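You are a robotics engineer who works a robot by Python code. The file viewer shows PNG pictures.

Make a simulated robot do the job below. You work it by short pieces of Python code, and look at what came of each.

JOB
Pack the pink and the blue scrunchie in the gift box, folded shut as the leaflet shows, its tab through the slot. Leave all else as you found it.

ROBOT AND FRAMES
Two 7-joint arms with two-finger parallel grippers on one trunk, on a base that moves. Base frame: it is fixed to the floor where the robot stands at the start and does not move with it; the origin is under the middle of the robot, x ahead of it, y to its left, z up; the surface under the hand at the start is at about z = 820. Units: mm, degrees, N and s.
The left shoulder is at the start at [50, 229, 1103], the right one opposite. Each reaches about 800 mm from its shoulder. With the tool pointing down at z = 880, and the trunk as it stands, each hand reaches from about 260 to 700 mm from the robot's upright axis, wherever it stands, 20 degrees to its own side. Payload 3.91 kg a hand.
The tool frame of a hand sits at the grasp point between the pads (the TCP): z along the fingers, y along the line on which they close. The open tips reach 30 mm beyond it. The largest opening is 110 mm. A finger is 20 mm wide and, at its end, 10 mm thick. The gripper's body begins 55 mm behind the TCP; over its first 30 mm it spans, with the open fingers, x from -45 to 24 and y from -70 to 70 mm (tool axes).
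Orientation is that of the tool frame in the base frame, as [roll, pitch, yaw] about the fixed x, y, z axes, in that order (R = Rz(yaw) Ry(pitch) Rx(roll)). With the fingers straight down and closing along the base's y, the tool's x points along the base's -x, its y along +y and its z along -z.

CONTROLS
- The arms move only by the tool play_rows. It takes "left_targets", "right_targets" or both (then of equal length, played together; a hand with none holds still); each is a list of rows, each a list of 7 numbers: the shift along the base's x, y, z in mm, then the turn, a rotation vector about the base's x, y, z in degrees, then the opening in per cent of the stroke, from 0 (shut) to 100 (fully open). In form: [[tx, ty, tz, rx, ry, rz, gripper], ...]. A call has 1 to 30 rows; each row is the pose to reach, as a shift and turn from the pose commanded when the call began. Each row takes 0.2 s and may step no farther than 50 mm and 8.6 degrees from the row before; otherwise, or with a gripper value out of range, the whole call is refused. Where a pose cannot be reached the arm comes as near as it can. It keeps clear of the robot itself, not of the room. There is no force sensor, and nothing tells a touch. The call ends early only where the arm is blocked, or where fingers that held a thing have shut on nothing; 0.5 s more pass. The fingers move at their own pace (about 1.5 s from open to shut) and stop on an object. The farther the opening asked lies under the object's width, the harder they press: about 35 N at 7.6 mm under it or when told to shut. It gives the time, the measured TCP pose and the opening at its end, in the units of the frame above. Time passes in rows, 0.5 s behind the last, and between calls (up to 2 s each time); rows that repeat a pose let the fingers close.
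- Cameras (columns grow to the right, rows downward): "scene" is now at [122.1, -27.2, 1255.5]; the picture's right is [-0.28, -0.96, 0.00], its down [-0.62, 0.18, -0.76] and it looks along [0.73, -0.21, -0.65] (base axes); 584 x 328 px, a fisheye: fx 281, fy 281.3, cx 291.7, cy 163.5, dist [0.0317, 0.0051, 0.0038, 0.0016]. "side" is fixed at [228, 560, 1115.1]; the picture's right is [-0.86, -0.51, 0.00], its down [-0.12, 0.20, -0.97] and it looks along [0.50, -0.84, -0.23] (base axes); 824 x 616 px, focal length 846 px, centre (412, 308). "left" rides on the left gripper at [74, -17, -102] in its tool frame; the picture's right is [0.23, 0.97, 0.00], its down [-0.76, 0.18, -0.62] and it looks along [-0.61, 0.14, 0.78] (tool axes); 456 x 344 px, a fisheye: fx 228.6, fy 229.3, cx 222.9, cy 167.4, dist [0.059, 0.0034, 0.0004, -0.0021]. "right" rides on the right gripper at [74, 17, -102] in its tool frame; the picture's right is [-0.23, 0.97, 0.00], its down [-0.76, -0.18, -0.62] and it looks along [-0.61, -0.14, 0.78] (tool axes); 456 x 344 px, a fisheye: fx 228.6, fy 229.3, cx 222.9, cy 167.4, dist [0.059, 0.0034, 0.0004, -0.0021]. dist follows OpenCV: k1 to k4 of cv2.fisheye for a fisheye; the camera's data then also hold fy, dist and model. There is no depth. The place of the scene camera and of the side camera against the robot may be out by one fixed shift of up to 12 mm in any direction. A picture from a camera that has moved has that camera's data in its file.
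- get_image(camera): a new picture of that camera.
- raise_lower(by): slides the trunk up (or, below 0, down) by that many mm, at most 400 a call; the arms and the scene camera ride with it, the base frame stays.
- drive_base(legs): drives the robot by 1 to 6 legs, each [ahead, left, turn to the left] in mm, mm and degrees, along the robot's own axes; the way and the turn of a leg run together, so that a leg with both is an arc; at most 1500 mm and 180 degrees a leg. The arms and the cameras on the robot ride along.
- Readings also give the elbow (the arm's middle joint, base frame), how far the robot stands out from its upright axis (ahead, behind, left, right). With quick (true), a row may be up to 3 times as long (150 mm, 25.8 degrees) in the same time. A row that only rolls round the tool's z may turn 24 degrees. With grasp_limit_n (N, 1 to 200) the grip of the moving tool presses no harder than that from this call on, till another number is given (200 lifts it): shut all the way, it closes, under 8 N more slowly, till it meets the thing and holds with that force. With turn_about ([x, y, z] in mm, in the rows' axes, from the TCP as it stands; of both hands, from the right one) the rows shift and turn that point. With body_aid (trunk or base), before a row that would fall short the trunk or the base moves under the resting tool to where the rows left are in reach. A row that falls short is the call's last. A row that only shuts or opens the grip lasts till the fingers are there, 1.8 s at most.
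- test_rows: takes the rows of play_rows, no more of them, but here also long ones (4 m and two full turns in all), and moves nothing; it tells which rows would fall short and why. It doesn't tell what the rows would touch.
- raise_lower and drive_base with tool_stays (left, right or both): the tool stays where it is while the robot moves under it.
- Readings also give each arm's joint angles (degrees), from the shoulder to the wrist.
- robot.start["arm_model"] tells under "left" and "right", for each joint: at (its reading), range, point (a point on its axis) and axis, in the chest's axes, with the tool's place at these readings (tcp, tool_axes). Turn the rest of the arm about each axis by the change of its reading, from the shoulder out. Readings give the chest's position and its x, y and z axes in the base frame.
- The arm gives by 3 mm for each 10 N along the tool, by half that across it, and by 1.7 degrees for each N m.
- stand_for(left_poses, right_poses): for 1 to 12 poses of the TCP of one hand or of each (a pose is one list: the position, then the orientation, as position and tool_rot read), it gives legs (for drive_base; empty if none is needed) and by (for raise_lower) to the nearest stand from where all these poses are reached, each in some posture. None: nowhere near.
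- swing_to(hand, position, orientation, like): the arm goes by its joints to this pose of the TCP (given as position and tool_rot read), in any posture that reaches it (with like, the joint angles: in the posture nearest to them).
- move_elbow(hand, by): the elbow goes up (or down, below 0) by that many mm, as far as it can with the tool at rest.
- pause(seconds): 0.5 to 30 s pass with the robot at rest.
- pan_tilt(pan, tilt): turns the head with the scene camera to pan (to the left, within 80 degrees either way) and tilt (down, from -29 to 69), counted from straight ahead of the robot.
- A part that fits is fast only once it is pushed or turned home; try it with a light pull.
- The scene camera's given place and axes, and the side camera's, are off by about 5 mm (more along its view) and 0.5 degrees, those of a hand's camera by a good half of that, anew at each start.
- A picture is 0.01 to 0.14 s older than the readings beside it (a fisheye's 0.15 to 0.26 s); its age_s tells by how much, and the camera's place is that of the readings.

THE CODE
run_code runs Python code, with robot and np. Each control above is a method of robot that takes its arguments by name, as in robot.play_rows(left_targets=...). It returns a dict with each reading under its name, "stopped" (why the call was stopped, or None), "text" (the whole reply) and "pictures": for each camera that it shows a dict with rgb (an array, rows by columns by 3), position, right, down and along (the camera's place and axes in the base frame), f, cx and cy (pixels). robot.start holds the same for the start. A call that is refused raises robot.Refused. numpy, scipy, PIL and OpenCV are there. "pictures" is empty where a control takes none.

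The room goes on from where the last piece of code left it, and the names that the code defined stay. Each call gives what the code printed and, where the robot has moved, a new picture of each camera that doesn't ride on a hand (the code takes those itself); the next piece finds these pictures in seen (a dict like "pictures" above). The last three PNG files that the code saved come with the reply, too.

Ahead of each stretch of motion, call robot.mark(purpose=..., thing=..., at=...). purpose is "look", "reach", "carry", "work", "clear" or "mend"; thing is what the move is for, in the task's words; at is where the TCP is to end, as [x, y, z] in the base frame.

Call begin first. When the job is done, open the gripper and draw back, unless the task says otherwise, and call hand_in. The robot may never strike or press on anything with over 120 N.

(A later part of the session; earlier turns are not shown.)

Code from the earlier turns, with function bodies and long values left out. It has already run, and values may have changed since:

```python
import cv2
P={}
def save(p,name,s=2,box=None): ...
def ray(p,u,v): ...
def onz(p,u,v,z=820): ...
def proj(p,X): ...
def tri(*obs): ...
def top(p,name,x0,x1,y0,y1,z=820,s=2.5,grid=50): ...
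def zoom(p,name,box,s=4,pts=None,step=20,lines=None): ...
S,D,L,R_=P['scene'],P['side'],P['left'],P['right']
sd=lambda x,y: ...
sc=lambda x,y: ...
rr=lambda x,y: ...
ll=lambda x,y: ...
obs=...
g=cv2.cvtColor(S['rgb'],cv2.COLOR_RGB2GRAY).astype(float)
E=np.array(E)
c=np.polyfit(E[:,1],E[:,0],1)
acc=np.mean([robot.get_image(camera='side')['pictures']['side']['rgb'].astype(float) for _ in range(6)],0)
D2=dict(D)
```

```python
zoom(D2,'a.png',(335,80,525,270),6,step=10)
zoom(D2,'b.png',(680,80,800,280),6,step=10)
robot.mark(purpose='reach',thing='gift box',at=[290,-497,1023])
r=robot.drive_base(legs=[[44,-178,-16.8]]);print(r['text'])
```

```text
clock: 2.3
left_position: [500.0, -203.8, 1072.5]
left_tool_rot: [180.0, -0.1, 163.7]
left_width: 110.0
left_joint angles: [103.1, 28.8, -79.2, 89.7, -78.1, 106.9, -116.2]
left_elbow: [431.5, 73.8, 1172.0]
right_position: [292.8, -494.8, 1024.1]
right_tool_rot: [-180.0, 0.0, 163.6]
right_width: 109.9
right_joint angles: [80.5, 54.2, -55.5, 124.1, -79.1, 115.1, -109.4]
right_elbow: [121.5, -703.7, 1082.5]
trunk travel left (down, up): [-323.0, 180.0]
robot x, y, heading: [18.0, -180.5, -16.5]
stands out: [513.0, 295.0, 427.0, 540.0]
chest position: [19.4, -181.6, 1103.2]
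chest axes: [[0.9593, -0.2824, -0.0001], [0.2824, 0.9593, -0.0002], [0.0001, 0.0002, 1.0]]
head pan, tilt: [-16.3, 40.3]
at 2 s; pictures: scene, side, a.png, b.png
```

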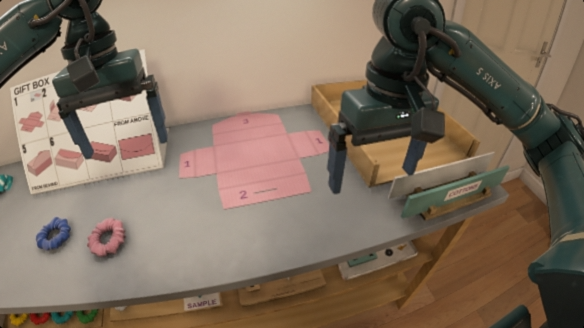

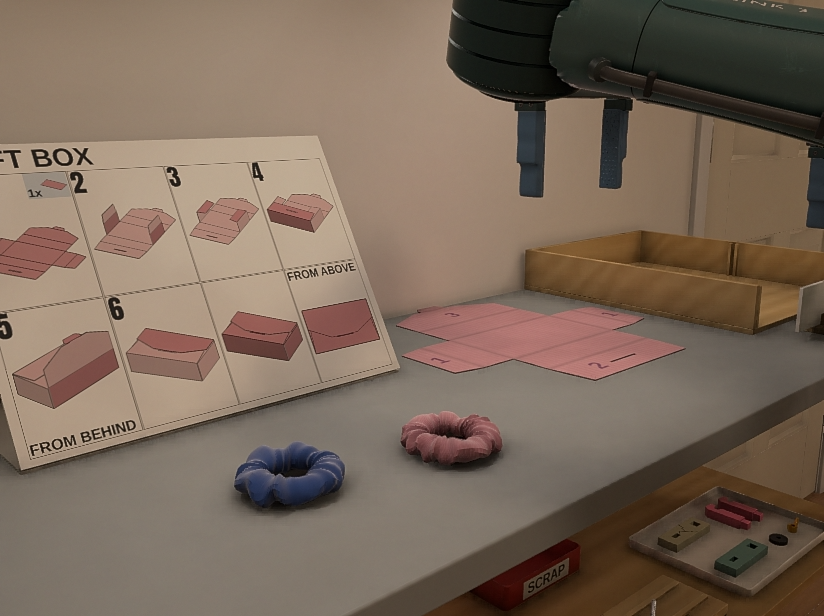

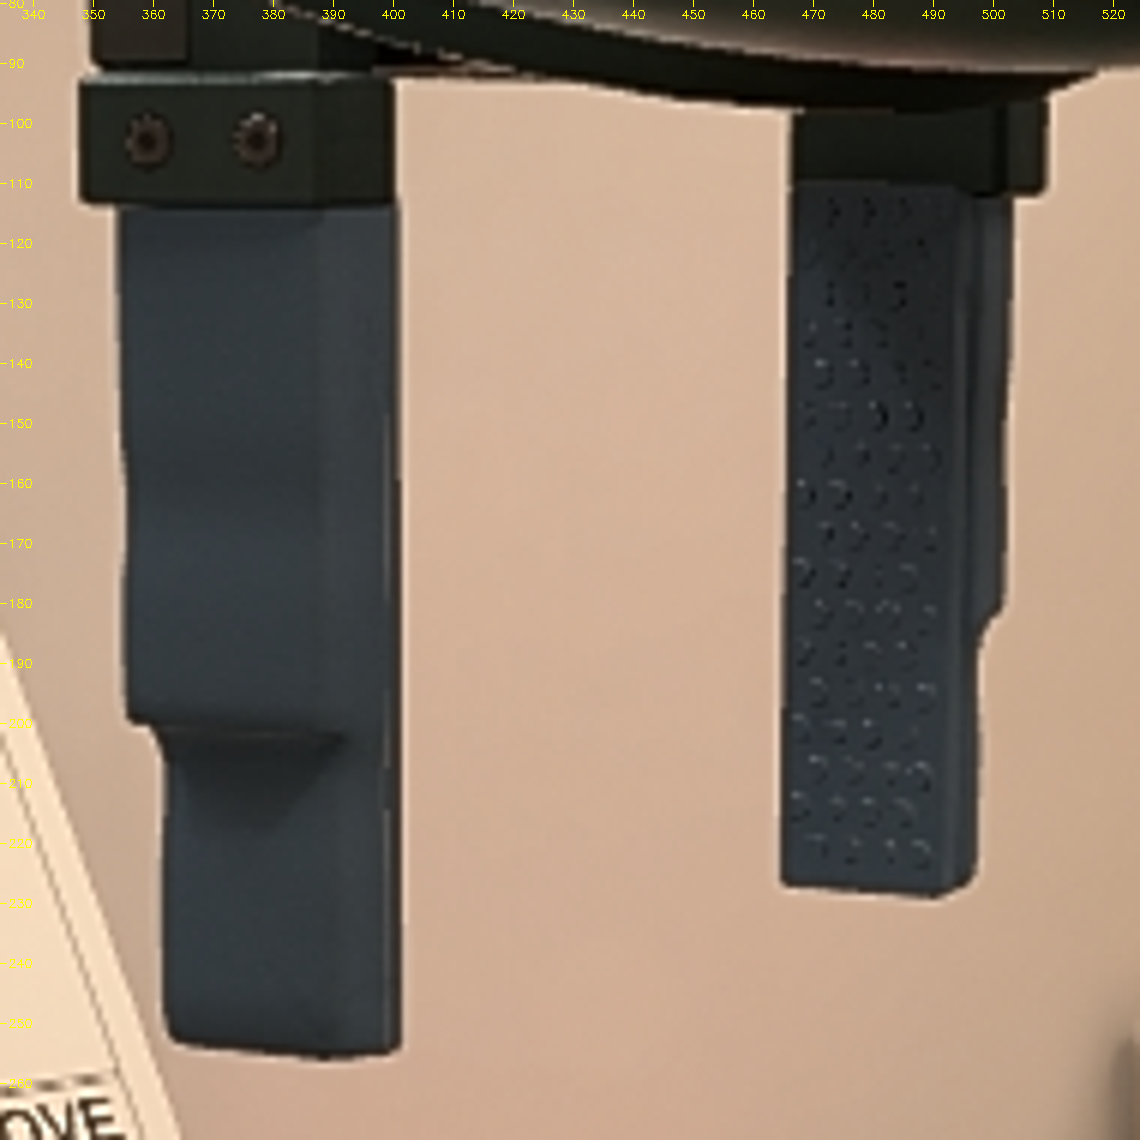

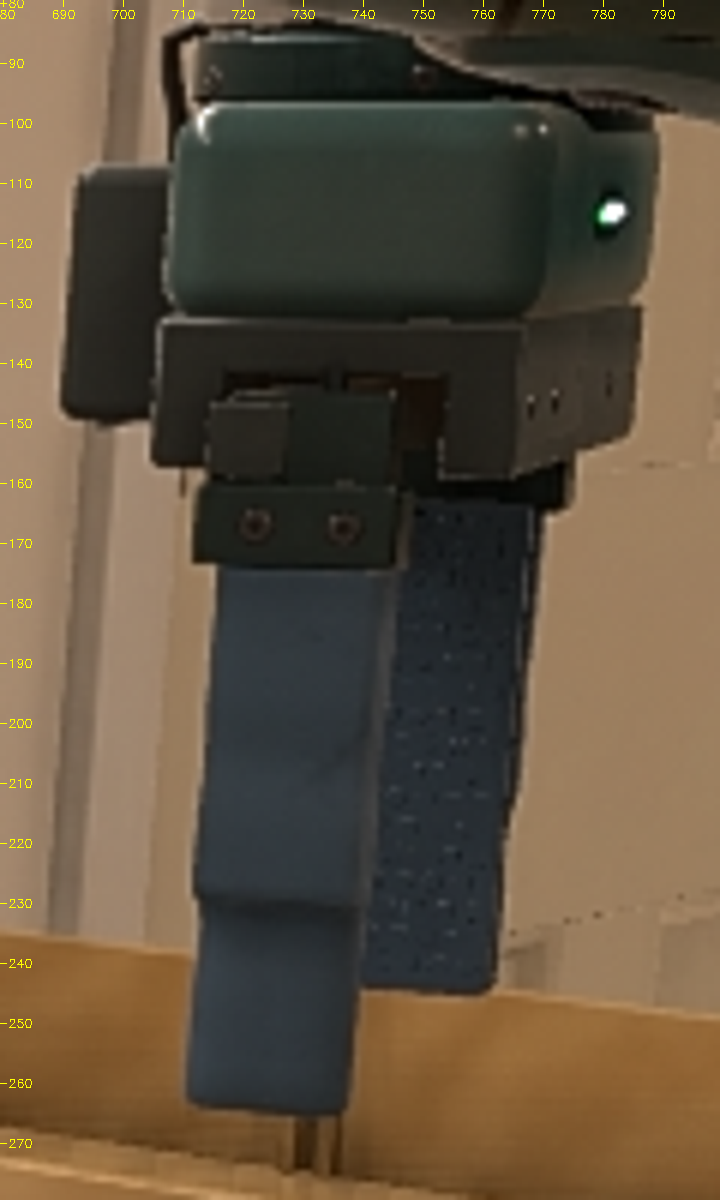

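```python
from scipy.spatial.transform import Rotation as Rot, Slerp
TH=-16.8
Rw=Rot.from_euler('z',TH,degrees=True).as_matrix()   # table -> base
def T(p):
    q=dict(p)
    for k in ['position','right','down','along']: q[k]=Rw.T@np.array(p[k],float)
    return q
def pose(r,h):
    return Rw.T@np.array(r[h+'_position'],float), Rw.T@Rot.from_euler('xyz',r[h+'_tool_rot'],degrees=True).as_matrix()
CORR={}
def corr(q,c):
    if c not in CORR: return q
    w=CORR[c];q=dict(q);M=np.stack([q['right'],q['down'],q['along']],1)
    q['position']=q['position']+M@w[:3];M=M@Rot.from_rotvec(np.radians(w[3:])).as_matrix()
    q['right'],q['down'],q['along']=M.T
    return q
HIST=[]
def look(cams=('scene','side','left','right'),n=2):
    out={};raw={}
    for c in cams:
        rs=[robot.get_image(camera=c) for _ in range(n)]
        q=T(rs[-1]['pictures'][c]);q['rgb']=np.clip(np.mean([x['pictures'][c]['rgb'].astype(float) for x in rs],0)*(1.25 if c!='scene' else 1.05),0,255).astype(np.uint8)
        raw[c]=q;out[c]=corr(q,c)
    raw['r']=last;HIST.append(raw)
    return out
last=r
H0={c:T(P[c]) for c in P};H0['r']=robot.start;HIST.append(H0)
V=look()
zoom(V['scene'],'a.png',(165,95,345,220),8,step=10)
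zoom(V['left'],'b.png',(0,0,456,344),3)
zoom(V['side'],'c.png',(490,80,660,220),6,step=10)
```

```text
at 2 s; pictures: a.png, b.png, c.png
```

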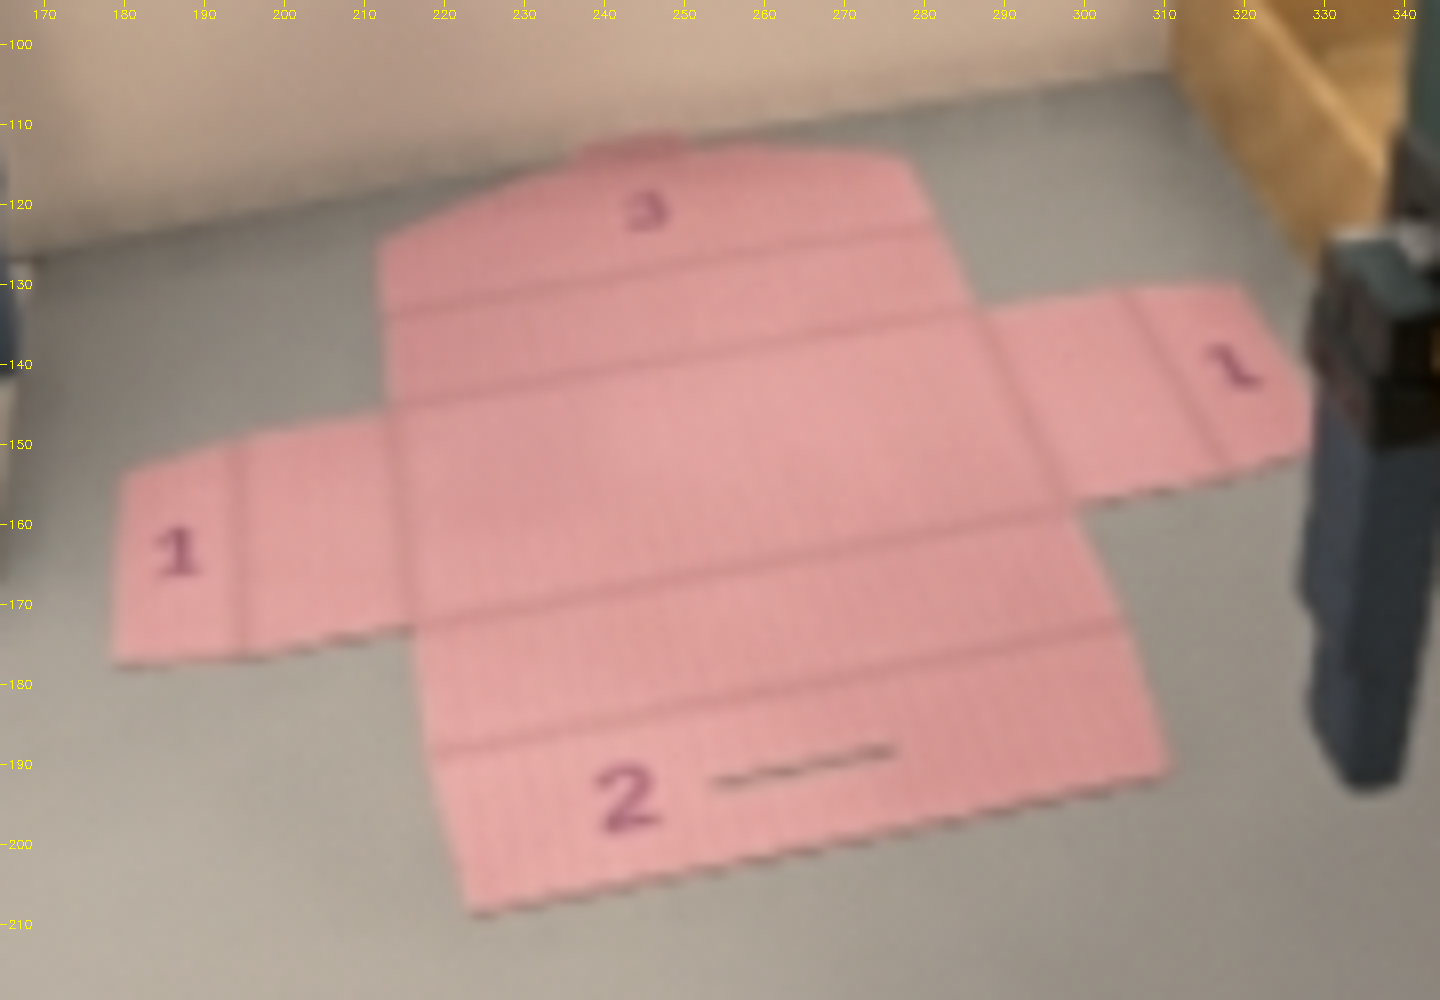

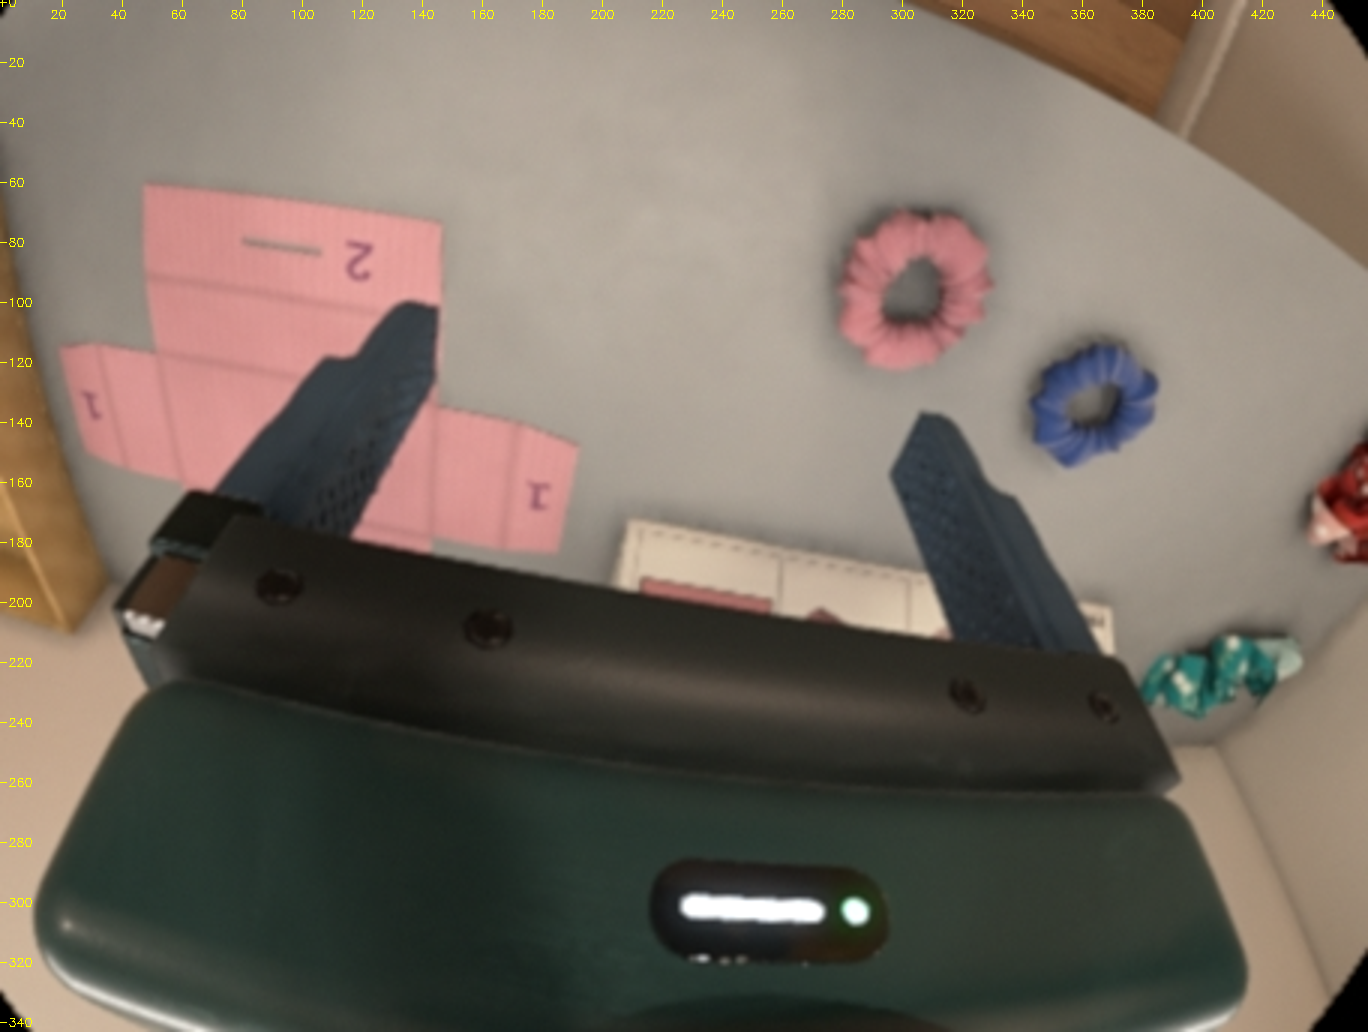

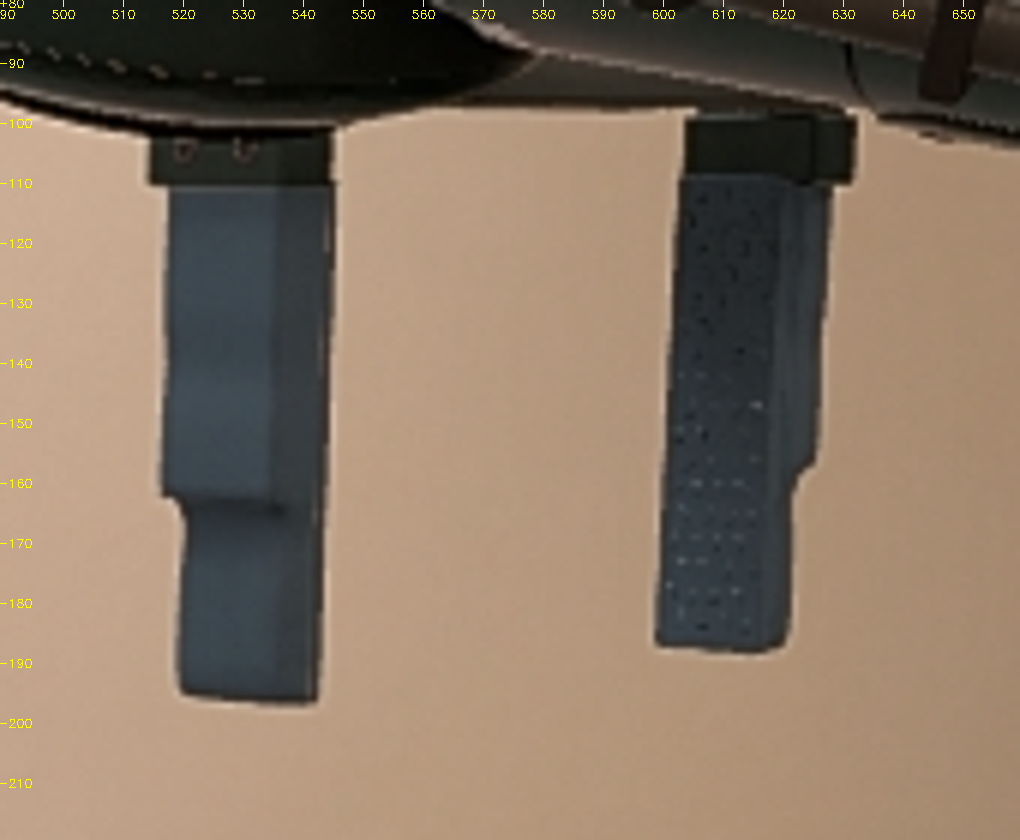

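```python
from scipy.optimize import least_squares
Z=lambda x0,y0,s:(lambda x,y:(x0+x/s-.5,y0+y/s-.5))
# blank local: a = depth from front crease, b = left from the centre
PN=['W','Dp','Hs','Fs','tap','Hf','Ff','Hb','Ls','Lc','sl','sw','tl']
PV=dict(zip(PN,[195,110,52,38,8,55,60,56,50,78,31,50,13]))
def blank(p):
    W=p['W']/2;Dp=p['Dp'];o={}
    for n,s in (('l',1),('r',-1)):
        N=n.upper()
        o['B_f'+n]=(0,s*W);o['B_b'+n]=(Dp,s*W)
        o['Fw_'+n]=(-p['Hf'],s*W);o['F_'+n]=(-p['Hf']-p['Ff'],s*(W-p.get('ft',0)))
        o['Bw_'+n]=(Dp+p['Hb'],s*W);o['Lid_'+n]=(Dp+p['Hb']+p['Ls'],s*W)
        o[N+'w_f']=(p.get('wt',0),s*(W+p['Hs']));o[N+'w_b']=(Dp-p.get('wt',0),s*(W+p['Hs']))
        o[N+'f_f']=(p['tap'],s*(W+p['Hs']+p['Fs']));o[N+'f_b']=(Dp-p['tap'],s*(W+p['Hs']+p['Fs']))
        o['s_'+n]=(-p['Hf']-p['sl'],s*p['sw']/2)
    return o
PV['ft']=1;PV['wt']=1;PN=list(PV)
OB=[]  # (hist idx, cam, placement idx, name, uv)
def add(i,c,k,z,d):
    for n,xy in d.items(): OB.append((i,c,k,n,np.array(z(*xy))))
add(0,'side',0,sd,dict(F_l=(1052,496),F_r=(1503,340),Fw_l=(826,440),Fw_r=(1305,288),B_fl=(642,393),B_fr=(1140,248),Rf_f=(1297,189),Lf_f=(352,462),Lf_b=(84,377),B_bl=(322,300),B_br=(818,179),Bw_l=(182,260),Bw_r=(668,144),Lid_l=(55,226),Lid_r=(545,116),Lw_f=(490,436),Lw_b=(185,340),Rw_f=(1232,220),Rw_b=(925,149),s_l=(1127,409),s_r=(1252,370)))
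add(0,'scene',0,sc,dict(F_l=(1085,792),F_r=(1449,791),Fw_l=(1054,708),Fw_r=(1415,712),B_fl=(1033,641),B_fr=(1387,647),Rf_f=(1515,640),Lf_f=(857,630),Lf_b=(844,531)))
add(0,'right',0,rr,dict(F_l=(1083,328),F_r=(297,286),Fw_l=(1114,526),Fw_r=(346,468),Rf_f=(147,597)))
add(0,'left',0,ll,dict(Lf_f=(175,458),Lf_b=(174,639)))
add(1,'scene',0,Z(165,95,8),dict(F_l=(468,913),F_r=(1173,769),Fw_l=(428,753),Fw_r=(1127,624),B_fl=(414,626),B_fr=(1074,506),Lf_f=(111,663),Lf_b=(123,473),B_bl=(390,409),B_br=(980,309),Bw_l=(383,316),Bw_r=(939,227),Lid_l=(376,243),Lid_r=(908,156),Lw_f=(242,656),Lw_b=(235,439),Rw_f=(1233,474),Rw_b=(1123,287),Rf_b=(1238,282),s_l=(708,784),s_r=(898,749)))
add(1,'left',0,Z(0,0,3),dict(F_l=(442,223),F_r=(144,184),Fw_r=(146,274),B_fr=(157,353),Rf_f=(60,348),Rf_b=(86,455),Rw_f=(98,344),Lf_f=(579,444),Lf_b=(558,552),Lw_f=(520,422),Lw_b=(503,550),B_bl=(433,538),s_l=(322,253),s_r=(242,240)))
# finger tip pad corners (hist, cam, hand, tool point, uv)
FO=[(0,'side','left',(10,55,30),Z(335,80,6)(401,1052)),(0,'side','left',(-10,-55,30),Z(335,80,6)(781,886)),
    (1,'side','left',(10,55,30),Z(490,80,6)(318,703)),(1,'side','left',(-10,-55,30),Z(490,80,6)(655,646)),
    (0,'side','right',(10,55,30),Z(680,80,6)(348,1114)),(0,'side','right',(10,-55,30),Z(680,80,6)(495,993)),
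    (0,'right','right',(10,-55,30),rr(762,58)),(0,'right','right',(-10,-55,30),rr(846,233)),
    (0,'left','left',(10,-55,30),ll(878,313)),(0,'left','left',(-10,-55,30),ll(870,468)),
    (1,'left','left',(10,55,30),Z(0,0,3)(922,411)),(1,'left','left',(-10,55,30),Z(0,0,3)(890,473)),
    (0,'right','right',(10,55,30),Z(0,0,2.5)(773,257)),(0,'right','right',(-10,55,30),Z(0,0,2.5)(776,322))]
CN=['scene','side','left','right']
PL=[[697,-258,0]];ZT=[822,10]
def bundle():
    global CORR,PV,PL,ZC
    def unpack(x):
        global CORR
        CORR={c:x[6*i:6*i+6] for i,c in enumerate(CN)}
        return dict(zip(PN,x[24:24+len(PN)])),x[24+len(PN)],x[25+len(PN):].reshape(-1,3)
    def res(x):
        p,z,pl=unpack(x);B=blank(p);e=[];C={}
        for i,c,k,n,uv in OB:
            if (i,c) not in C:C[i,c]=corr(HIST[i][c],c)
            a,b=B[n];t=np.radians(pl[k][2])
            X=[pl[k][0]+a*np.cos(t)-b*np.sin(t),pl[k][1]+a*np.sin(t)+b*np.cos(t),z]
            e+=list((proj(C[i,c],X)-uv)/0.5)
        for i,c,h,tp,uv in FO:
            o,M=pose(HIST[i]['r'],h);e+=list((proj(corr(HIST[i][c],c),o+M@np.array(tp))-uv)/1.5)
        for c in CN:
            e+=list(CORR[c]/(np.array([6,6,8,.5,.5,.5]) if c in('scene','side') else np.array([2.5,2.5,3,.3,.3,.3])))
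        e+=[(p[k]-PV[k])/20 for k in PN]+[(z-ZT[0])/ZT[1]]
        return np.array(e)
    x0=np.r_[np.concatenate([CORR.get(c,np.zeros(6)) for c in CN]),[PV[k] for k in PN],ZT[0],np.ravel(PL)]
    s=least_squares(res,x0,loss='soft_l1');PV,ZC,pl=unpack(s.x);PL=pl.tolist()
    print({k:round(float(v),1) for k,v in PV.items()},ZC,pl.round(1),{c:CORR[c].round(2) for c in CN},np.std(s.fun));return s
s=bundle();print(s.fun[2*len(OB):2*len(OB)+2*len(FO)].round(1))
V={c:corr(HIST[1][c],c) for c in CN}
_=top(V['side'],'a.png',560,980,-470,-40,z=ZC,s=3)
_=top(V['left'],'b.png',400,800,-500,320,z=ZC,s=2)
```

```text
{'W': 202.0, 'Dp': 111.5, 'Hs': 52.2, 'Fs': 39.5, 'tap': 8.9, 'Hf': 54.8, 'Ff': 60.1, 'Hb': 55.8, 'Ls': 51.3, 'Lc': 78.0, 'sl': 31.9, 'sw': 52.3, 'tl': 13.0, 'ft': 6.0, 'wt': 1.6} 821.2024874569702 [[ 6.976e+02 -2.641e+02 -4.000e-01]] {'scene': array([ 7.66, -0.38, -1.44, -0.15,  0.14,  0.28]), 'side': array([ 7.13, -5.56,  2.75, -0.34, -0.07,  0.03]), 'left': array([-1.59,  1.29, -0.51,  0.05, -0.25, -0.14]), 'right': array([-2.34, -0.3 ,  0.97, -0.46, -0.12,  0.01])} 0.6624716372760725
[ 0.9 -0.5 -0.9 -0.3  0.7 -0.5 -0.6 -0.5  0.6 -0.1 -0.7  0.8 -0.1 -0.8
  0.3 -0.2  0.7 -0.5  0.6  0.3 -0.4 -0.2 -0.7  0.9 -0.5 -0.1 -0.8  0.6]
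at 2 s; pictures: a.png, b.png
```

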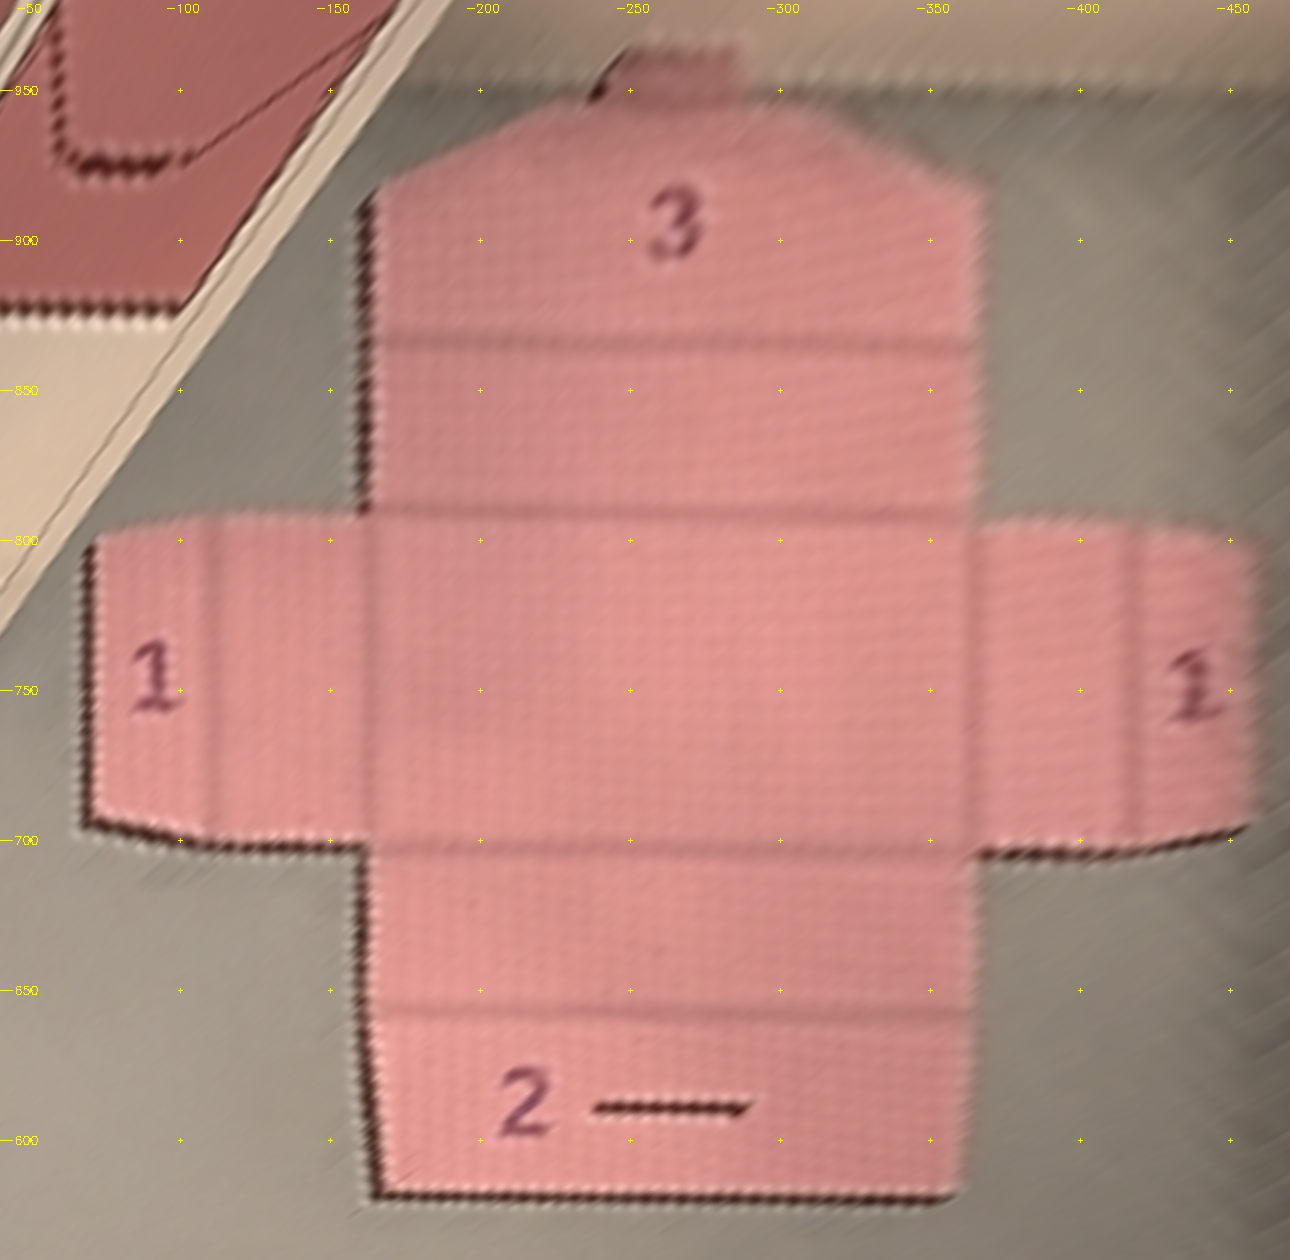

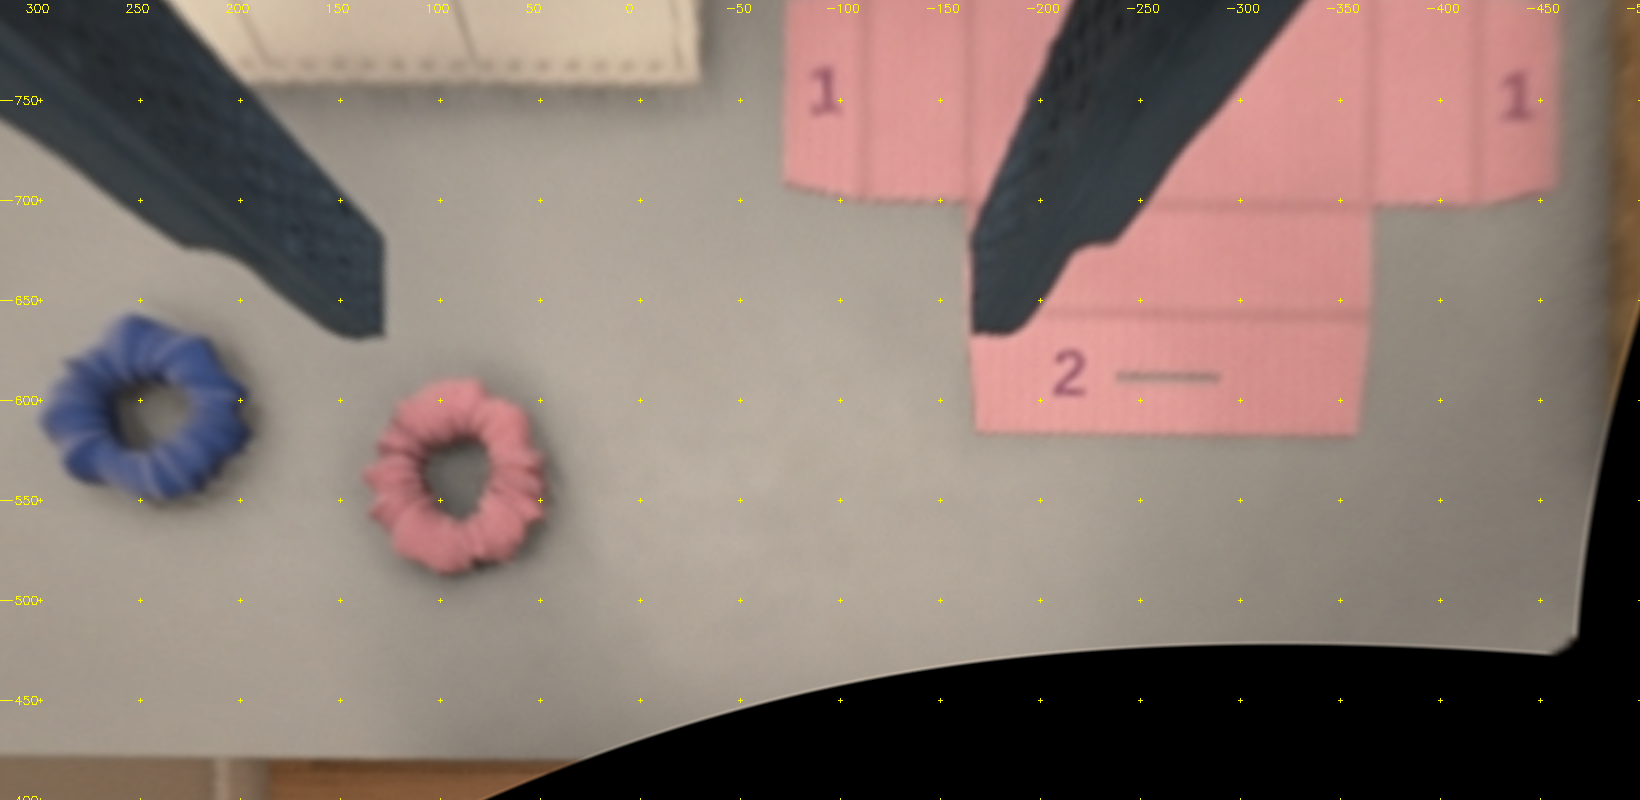

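```python
R0=np.diag([-1.,1,-1])
def rot(ax,d): return Rot.from_euler(ax,d,degrees=True).as_matrix()
def ori(fwd=0,left=0,yaw=0):
    # yaw about the vertical first, then fingers lean ahead (fwd) and to the left
    return rot('x',left)@rot('y',-fwd)@rot('z',yaw)@R0
CMD={h:[*pose(last,h),110.] for h in('left','right')}   # tcp, R, opening
def tipc(h): return CMD[h][0]+30*CMD[h][1][:,2]
def tipm(h,r=None):
    o,M=pose(r or last,h);return o+30*M[:,2]
def seg(a,b,n,ease=True):
    sl=Slerp([0,1],Rot.from_matrix([a[1],b[1]]));out=[]
    for i in range(1,n+1):
        t=i/n
        if ease: t=0.5*t+0.5*t*t*(3-2*t)
        out.append((np.array(a[0],float)*(1-t)+np.array(b[0],float)*t,sl(t).as_matrix(),a[2]*(1-t)+b[2]*t))
    return out
def cur(h): return (tipc(h),CMD[h][1],CMD[h][2])
def path(h,*w,ease=True):
    a=cur(h) if isinstance(h,str) else h;out=[]
    for p,M,g,n in w:
        b=(a[0] if p is None else np.array(p,float),a[1] if M is None else M,a[2] if g is None else g);out+=seg(a,b,n,ease);a=b
    return out
def spline(h,*w):
    from scipy.interpolate import PchipInterpolator
    a=cur(h) if isinstance(h,str) else h;K=[a];ts=[0]
    for p,M,g,n in w:
        a=(a[0] if p is None else np.array(p,float),a[1] if M is None else M,a[2] if g is None else g);K.append(a);ts.append(ts[-1]+n)
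    f=PchipInterpolator([-1]+ts+[ts[-1]+1],[np.r_[k[0],k[2]] for k in [K[0]]+K+[K[-1]]]);sl=Slerp(ts,Rot.from_matrix([k[1] for k in K]))
    return [(f(t)[:3],sl(t).as_matrix(),float(f(t)[3])) for t in range(1,ts[-1]+1)]
def torows(h,pp):
    o,M0,_=CMD[h]
    return [[*map(float,Rw@(np.array(p)-30*M[:,2]-o)),*map(float,Rw@Rot.from_matrix(M@M0.T).as_rotvec(degrees=True)),float(np.clip(g/1.1,0,100))] for p,M,g in pp]
def prep(left,right):
    d={h:list(p) for h,p in(('left',left),('right',right)) if p};n=max(map(len,d.values()))
    return {h:p+[p[-1]]*(n-len(p)) for h,p in d.items()},n
def test(left=None,right=None):
    d,n=prep(left,right);idx=np.unique(np.linspace(0,n-1,min(n,30)).round().astype(int))
    r=robot.test_rows(**{h+'_targets':torows(h,[p[i] for i in idx]) for h,p in d.items()});print(r['text']);return r
def status(hs=('left','right')):
    for h in hs:
        o,M=pose(last,h)
        print(h,'tip',tipm(h).round(1),'tcp err',(o-CMD[h][0]).round(1),'rot err',Rot.from_matrix(M@CMD[h][1].T).as_rotvec(degrees=True).round(1),'w',last[h+'_width'],last[h+'_joint angles'])
def go(left=None,right=None,quiet=False,**kw):
    global last
    d,n=prep(left,right)
    for i in range(0,n,30):
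        last=robot.play_rows(**{h+'_targets':torows(h,p[i:i+30]) for h,p in d.items()},**kw)
        for h,p in d.items():
            q,M,g=p[i:i+30][-1];CMD[h]=[np.array(q)-30*M[:,2],M,g]
        if last['stopped']:
            print('STOPPED',last['text']);status(d);return False
    if not quiet: status(d)
    return True
def mark(purpose,thing,pp):
    q,M,g=pp[-1];robot.mark(purpose=purpose,thing=thing,at=[round(float(x),1) for x in Rw@(np.array(q)-30*M[:,2])])
status()
pr=spline('right',([600,-350,950],ori(9),70,6),([743,-324,850],ori(15),50,7))
test(right=pr+path(pr[-1],([743,-324,822],None,None,2),([495,-265,822],None,None,6)))
mark('reach','gift box',pr);go(right=pr)
V=look()
def blines(k=-1,z=None):
    B=blank(PV);pl=PL[k];t=np.radians(pl[2]);z=ZC if z is None else z
    return {n:np.array([pl[0]+a*np.cos(t)-b*np.sin(t),pl[1]+a*np.sin(t)+b*np.cos(t),z]) for n,(a,b) in B.items()}
zoom(V['right'],'a.png',(0,0,456,260),3,pts=blines().values())
zoom(V['side'],'b.png',(480,220,700,390),5,pts=[tipm('right')+CMD['right'][1]@np.array([a,b,0]) for a in(-10,10) for b in(-25,25)])
```

```text
left tip [ 537.5  -50.6 1042.5] tcp err [0. 0. 0.] rot err [0. 0. 0.] w 110.0 [103.1, 28.8, -79.2, 89.7, -78.1, 106.9, -116.2]
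right tip [ 423.3 -389.1  994.1] tcp err [0. 0. 0.] rot err [0. 0. 0.] w 109.9 [80.5, 54.2, -55.5, 124.1, -79.1, 115.1, -109.4]
every row is in reach
right tip [ 743.5 -323.2  850.1] tcp err [0.5 0.8 0.1] rot err [-0.1 -0.  -0. ] w 50.8 [82.3, 17.1, -81.5, 49.5, -107.8, 77.3, -146.9]
at 5 s; pictures: scene, side, a.png, b.png
```

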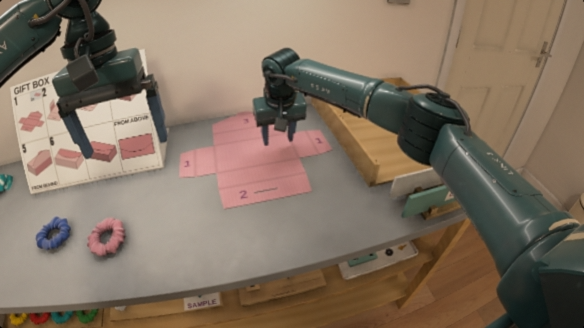

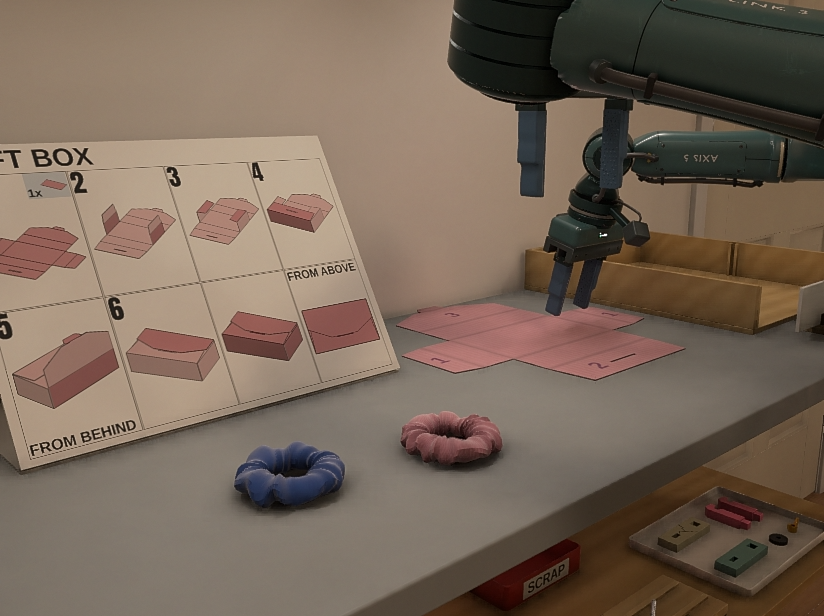

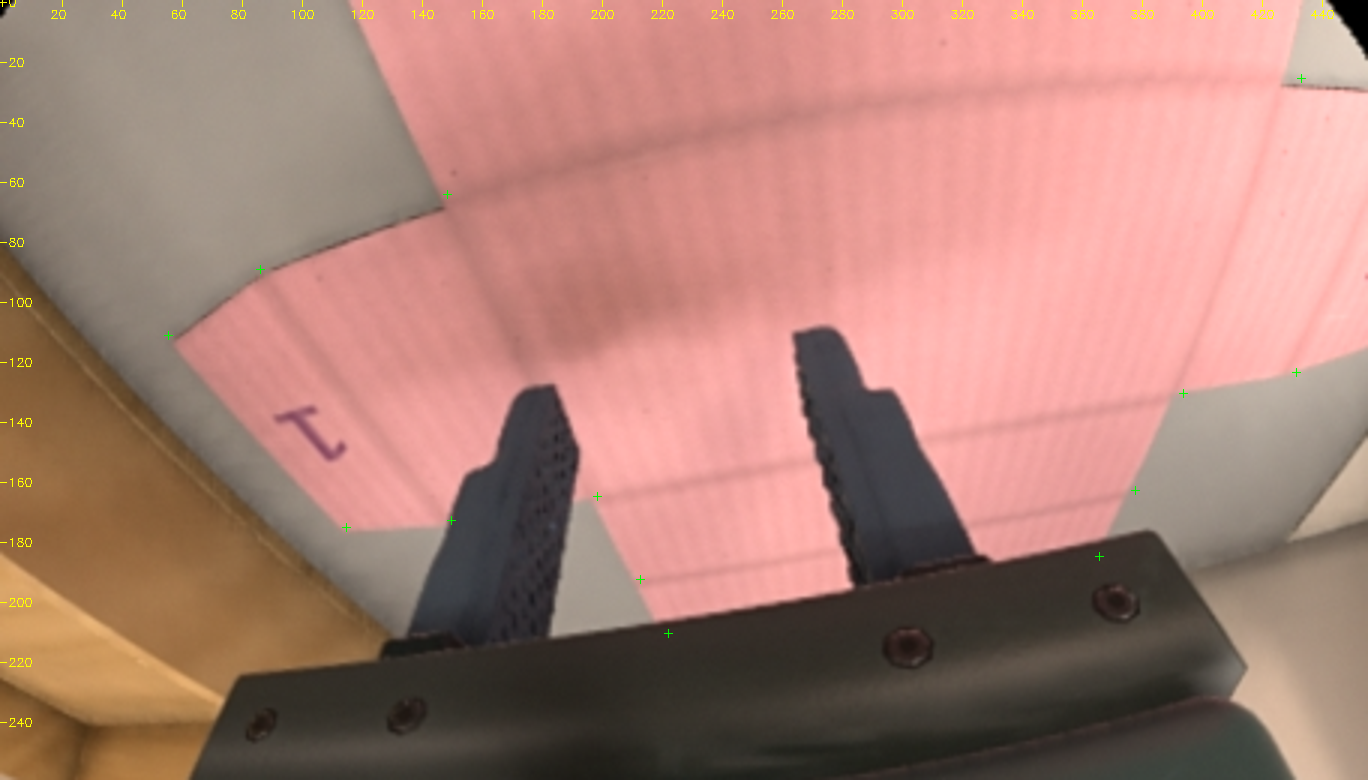

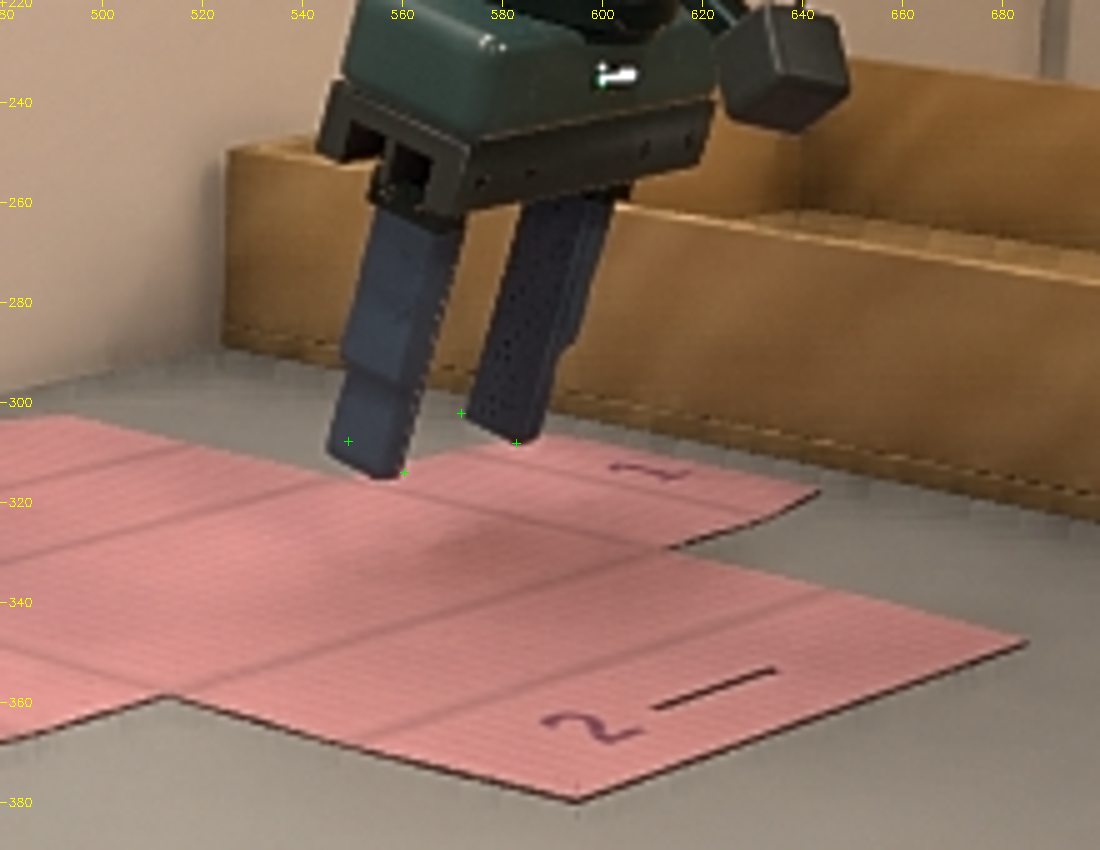

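```python
add(2,'right',0,Z(0,0,3),dict(B_fr=(446,208),Rw_f=(266,272),Rf_f=(175,340),Rf_b=(347,531),B_br=(596,499),B_fl=(1281,86),B_bl=(1174,394),Lw_b=(1288,374),Bw_l=(1126,491),Bw_r=(639,582)))
FO+=[(2,'right','right',(10,-25.4,30),Z(0,0,3)(555,384)),(2,'right','right',(10,25.4,30),Z(0,0,3)(792,332))]
s=bundle()
pr=path('right',([743,-324,ZC+2.6-2.2],None,None,5))
mark('reach','gift box',pr);go(right=pr)
V=look(('right','side'))
zoom(V['right'],'a.png',(0,0,456,260),3,pts=blines().values())
```

```text
{'W': 202.8, 'Dp': 111.1, 'Hs': 52.1, 'Fs': 39.8, 'tap': 8.4, 'Hf': 55.7, 'Ff': 60.3, 'Hb': 57.0, 'Ls': 51.2, 'Lc': 78.0, 'sl': 31.9, 'sw': 52.5, 'tl': 13.0, 'ft': 5.9, 'wt': 1.0} 820.1231555679484 [[ 6.998e+02 -2.645e+02 -3.000e-01]] {'scene': array([ 9.07,  0.36, -1.17, -0.07,  0.02,  0.28]), 'side': array([ 8.27, -5.39, -0.8 , -0.36, -0.22,  0.03]), 'left': array([-1.82,  1.15, -0.48, -0.03, -0.19, -0.23]), 'right': array([-1.25,  0.25, -1.41, -0.34, -0.12,  0.04])} 0.7893528381305872
right tip [ 742.3 -322.4  824.8] tcp err [-0.8  1.5  4.3] rot err [ 0.1 -0.2  0. ] w 50.8 [80.1, 16.6, -82.2, 48.4, -108.6, 74.6, -146.8]
at 6 s; pictures: scene, side, a.png
```

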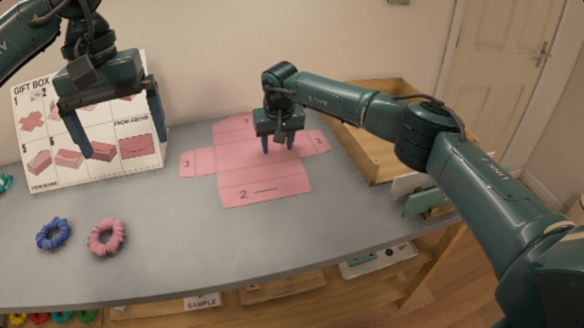

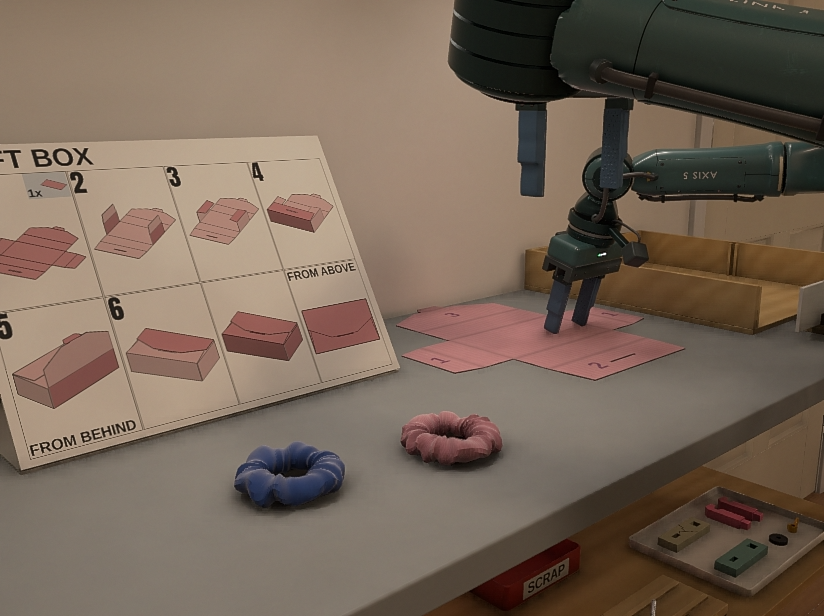

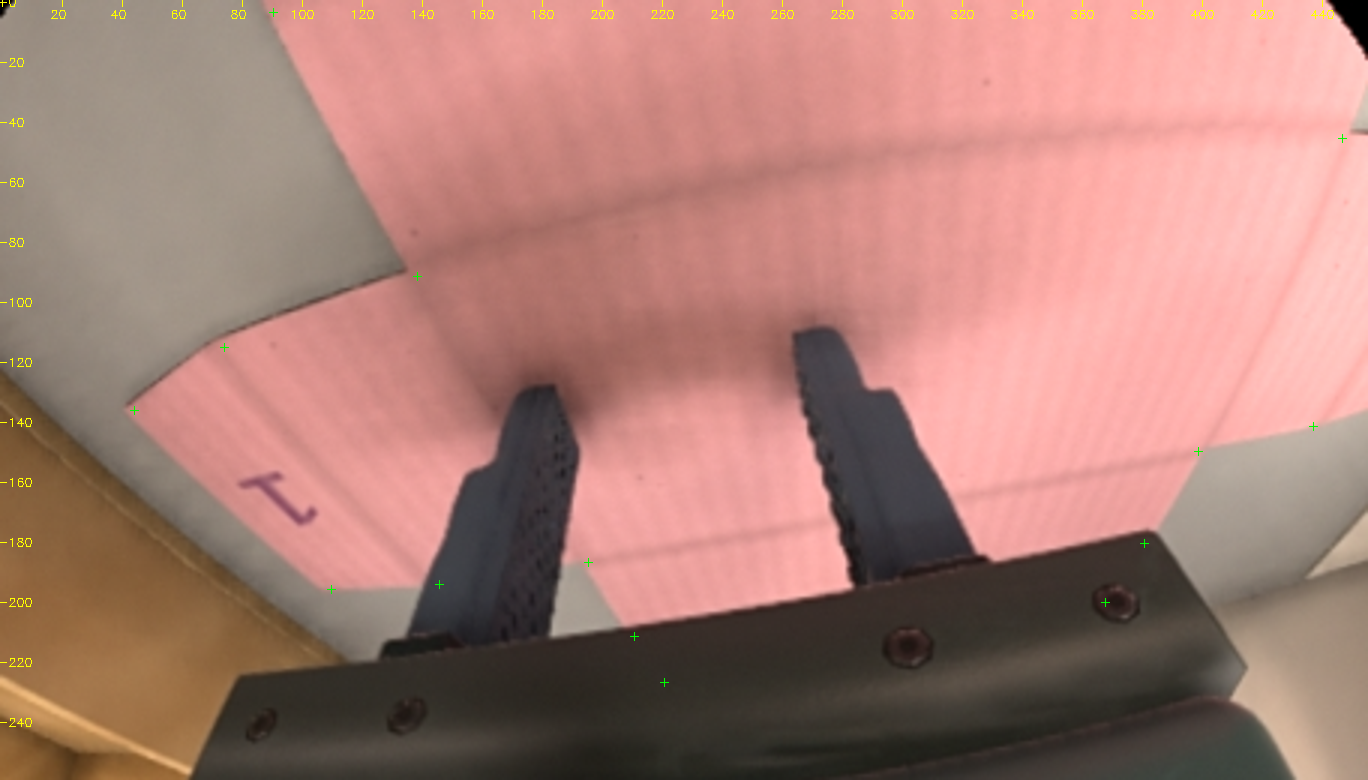

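```python
pr=path('right',([663,-305,821.8],None,None,6))
mark('carry','gift box',pr);go(right=pr)
print(last['text'])
V=look(('right','side'))
zoom(V['right'],'a.png',(0,0,456,260),3)
```

```text
right tip [ 665.  -303.9  823.8] tcp err [1.7 1.2 1.9] rot err [-0.1 -0.6 -0.1] w 50.8 [78.6, 27.9, -84.2, 78.2, -112.1, 78.6, -128.2]
clock: 7.9
left_position: [497.8, -205.1, 1071.7]
left_tool_rot: [180.0, -0.1, 163.7]
left_width: 110.0
left_joint angles: [103.1, 28.8, -79.0, 89.6, -78.2, 107.1, -116.2]
left_elbow: [430.5, 73.9, 1171.3]
right_position: [541.1, -480.7, 852.7]
right_tool_rot: [-179.9, 15.6, 163.1]
right_width: 50.8
right_joint angles: [78.6, 27.9, -84.2, 78.2, -112.1, 78.6, -128.2]
right_elbow: [231.5, -615.4, 1050.8]
right joints allow a turn about the tool's z of: [330.0, -40.0]
trunk travel left (down, up): [-323.0, 180.0]
robot x, y, heading: [18.0, -180.8, -16.5]
stands out: [614.0, 295.0, 427.0, 422.0]
chest position: [17.3, -180.6, 1102.9]
chest axes: [[0.9592, -0.2826, 0.0004], [0.2826, 0.9592, 0.0], [-0.0004, 0.0001, 1.0]]
head pan, tilt: [-16.3, 40.3]
at 8 s; pictures: scene, side, a.png
```

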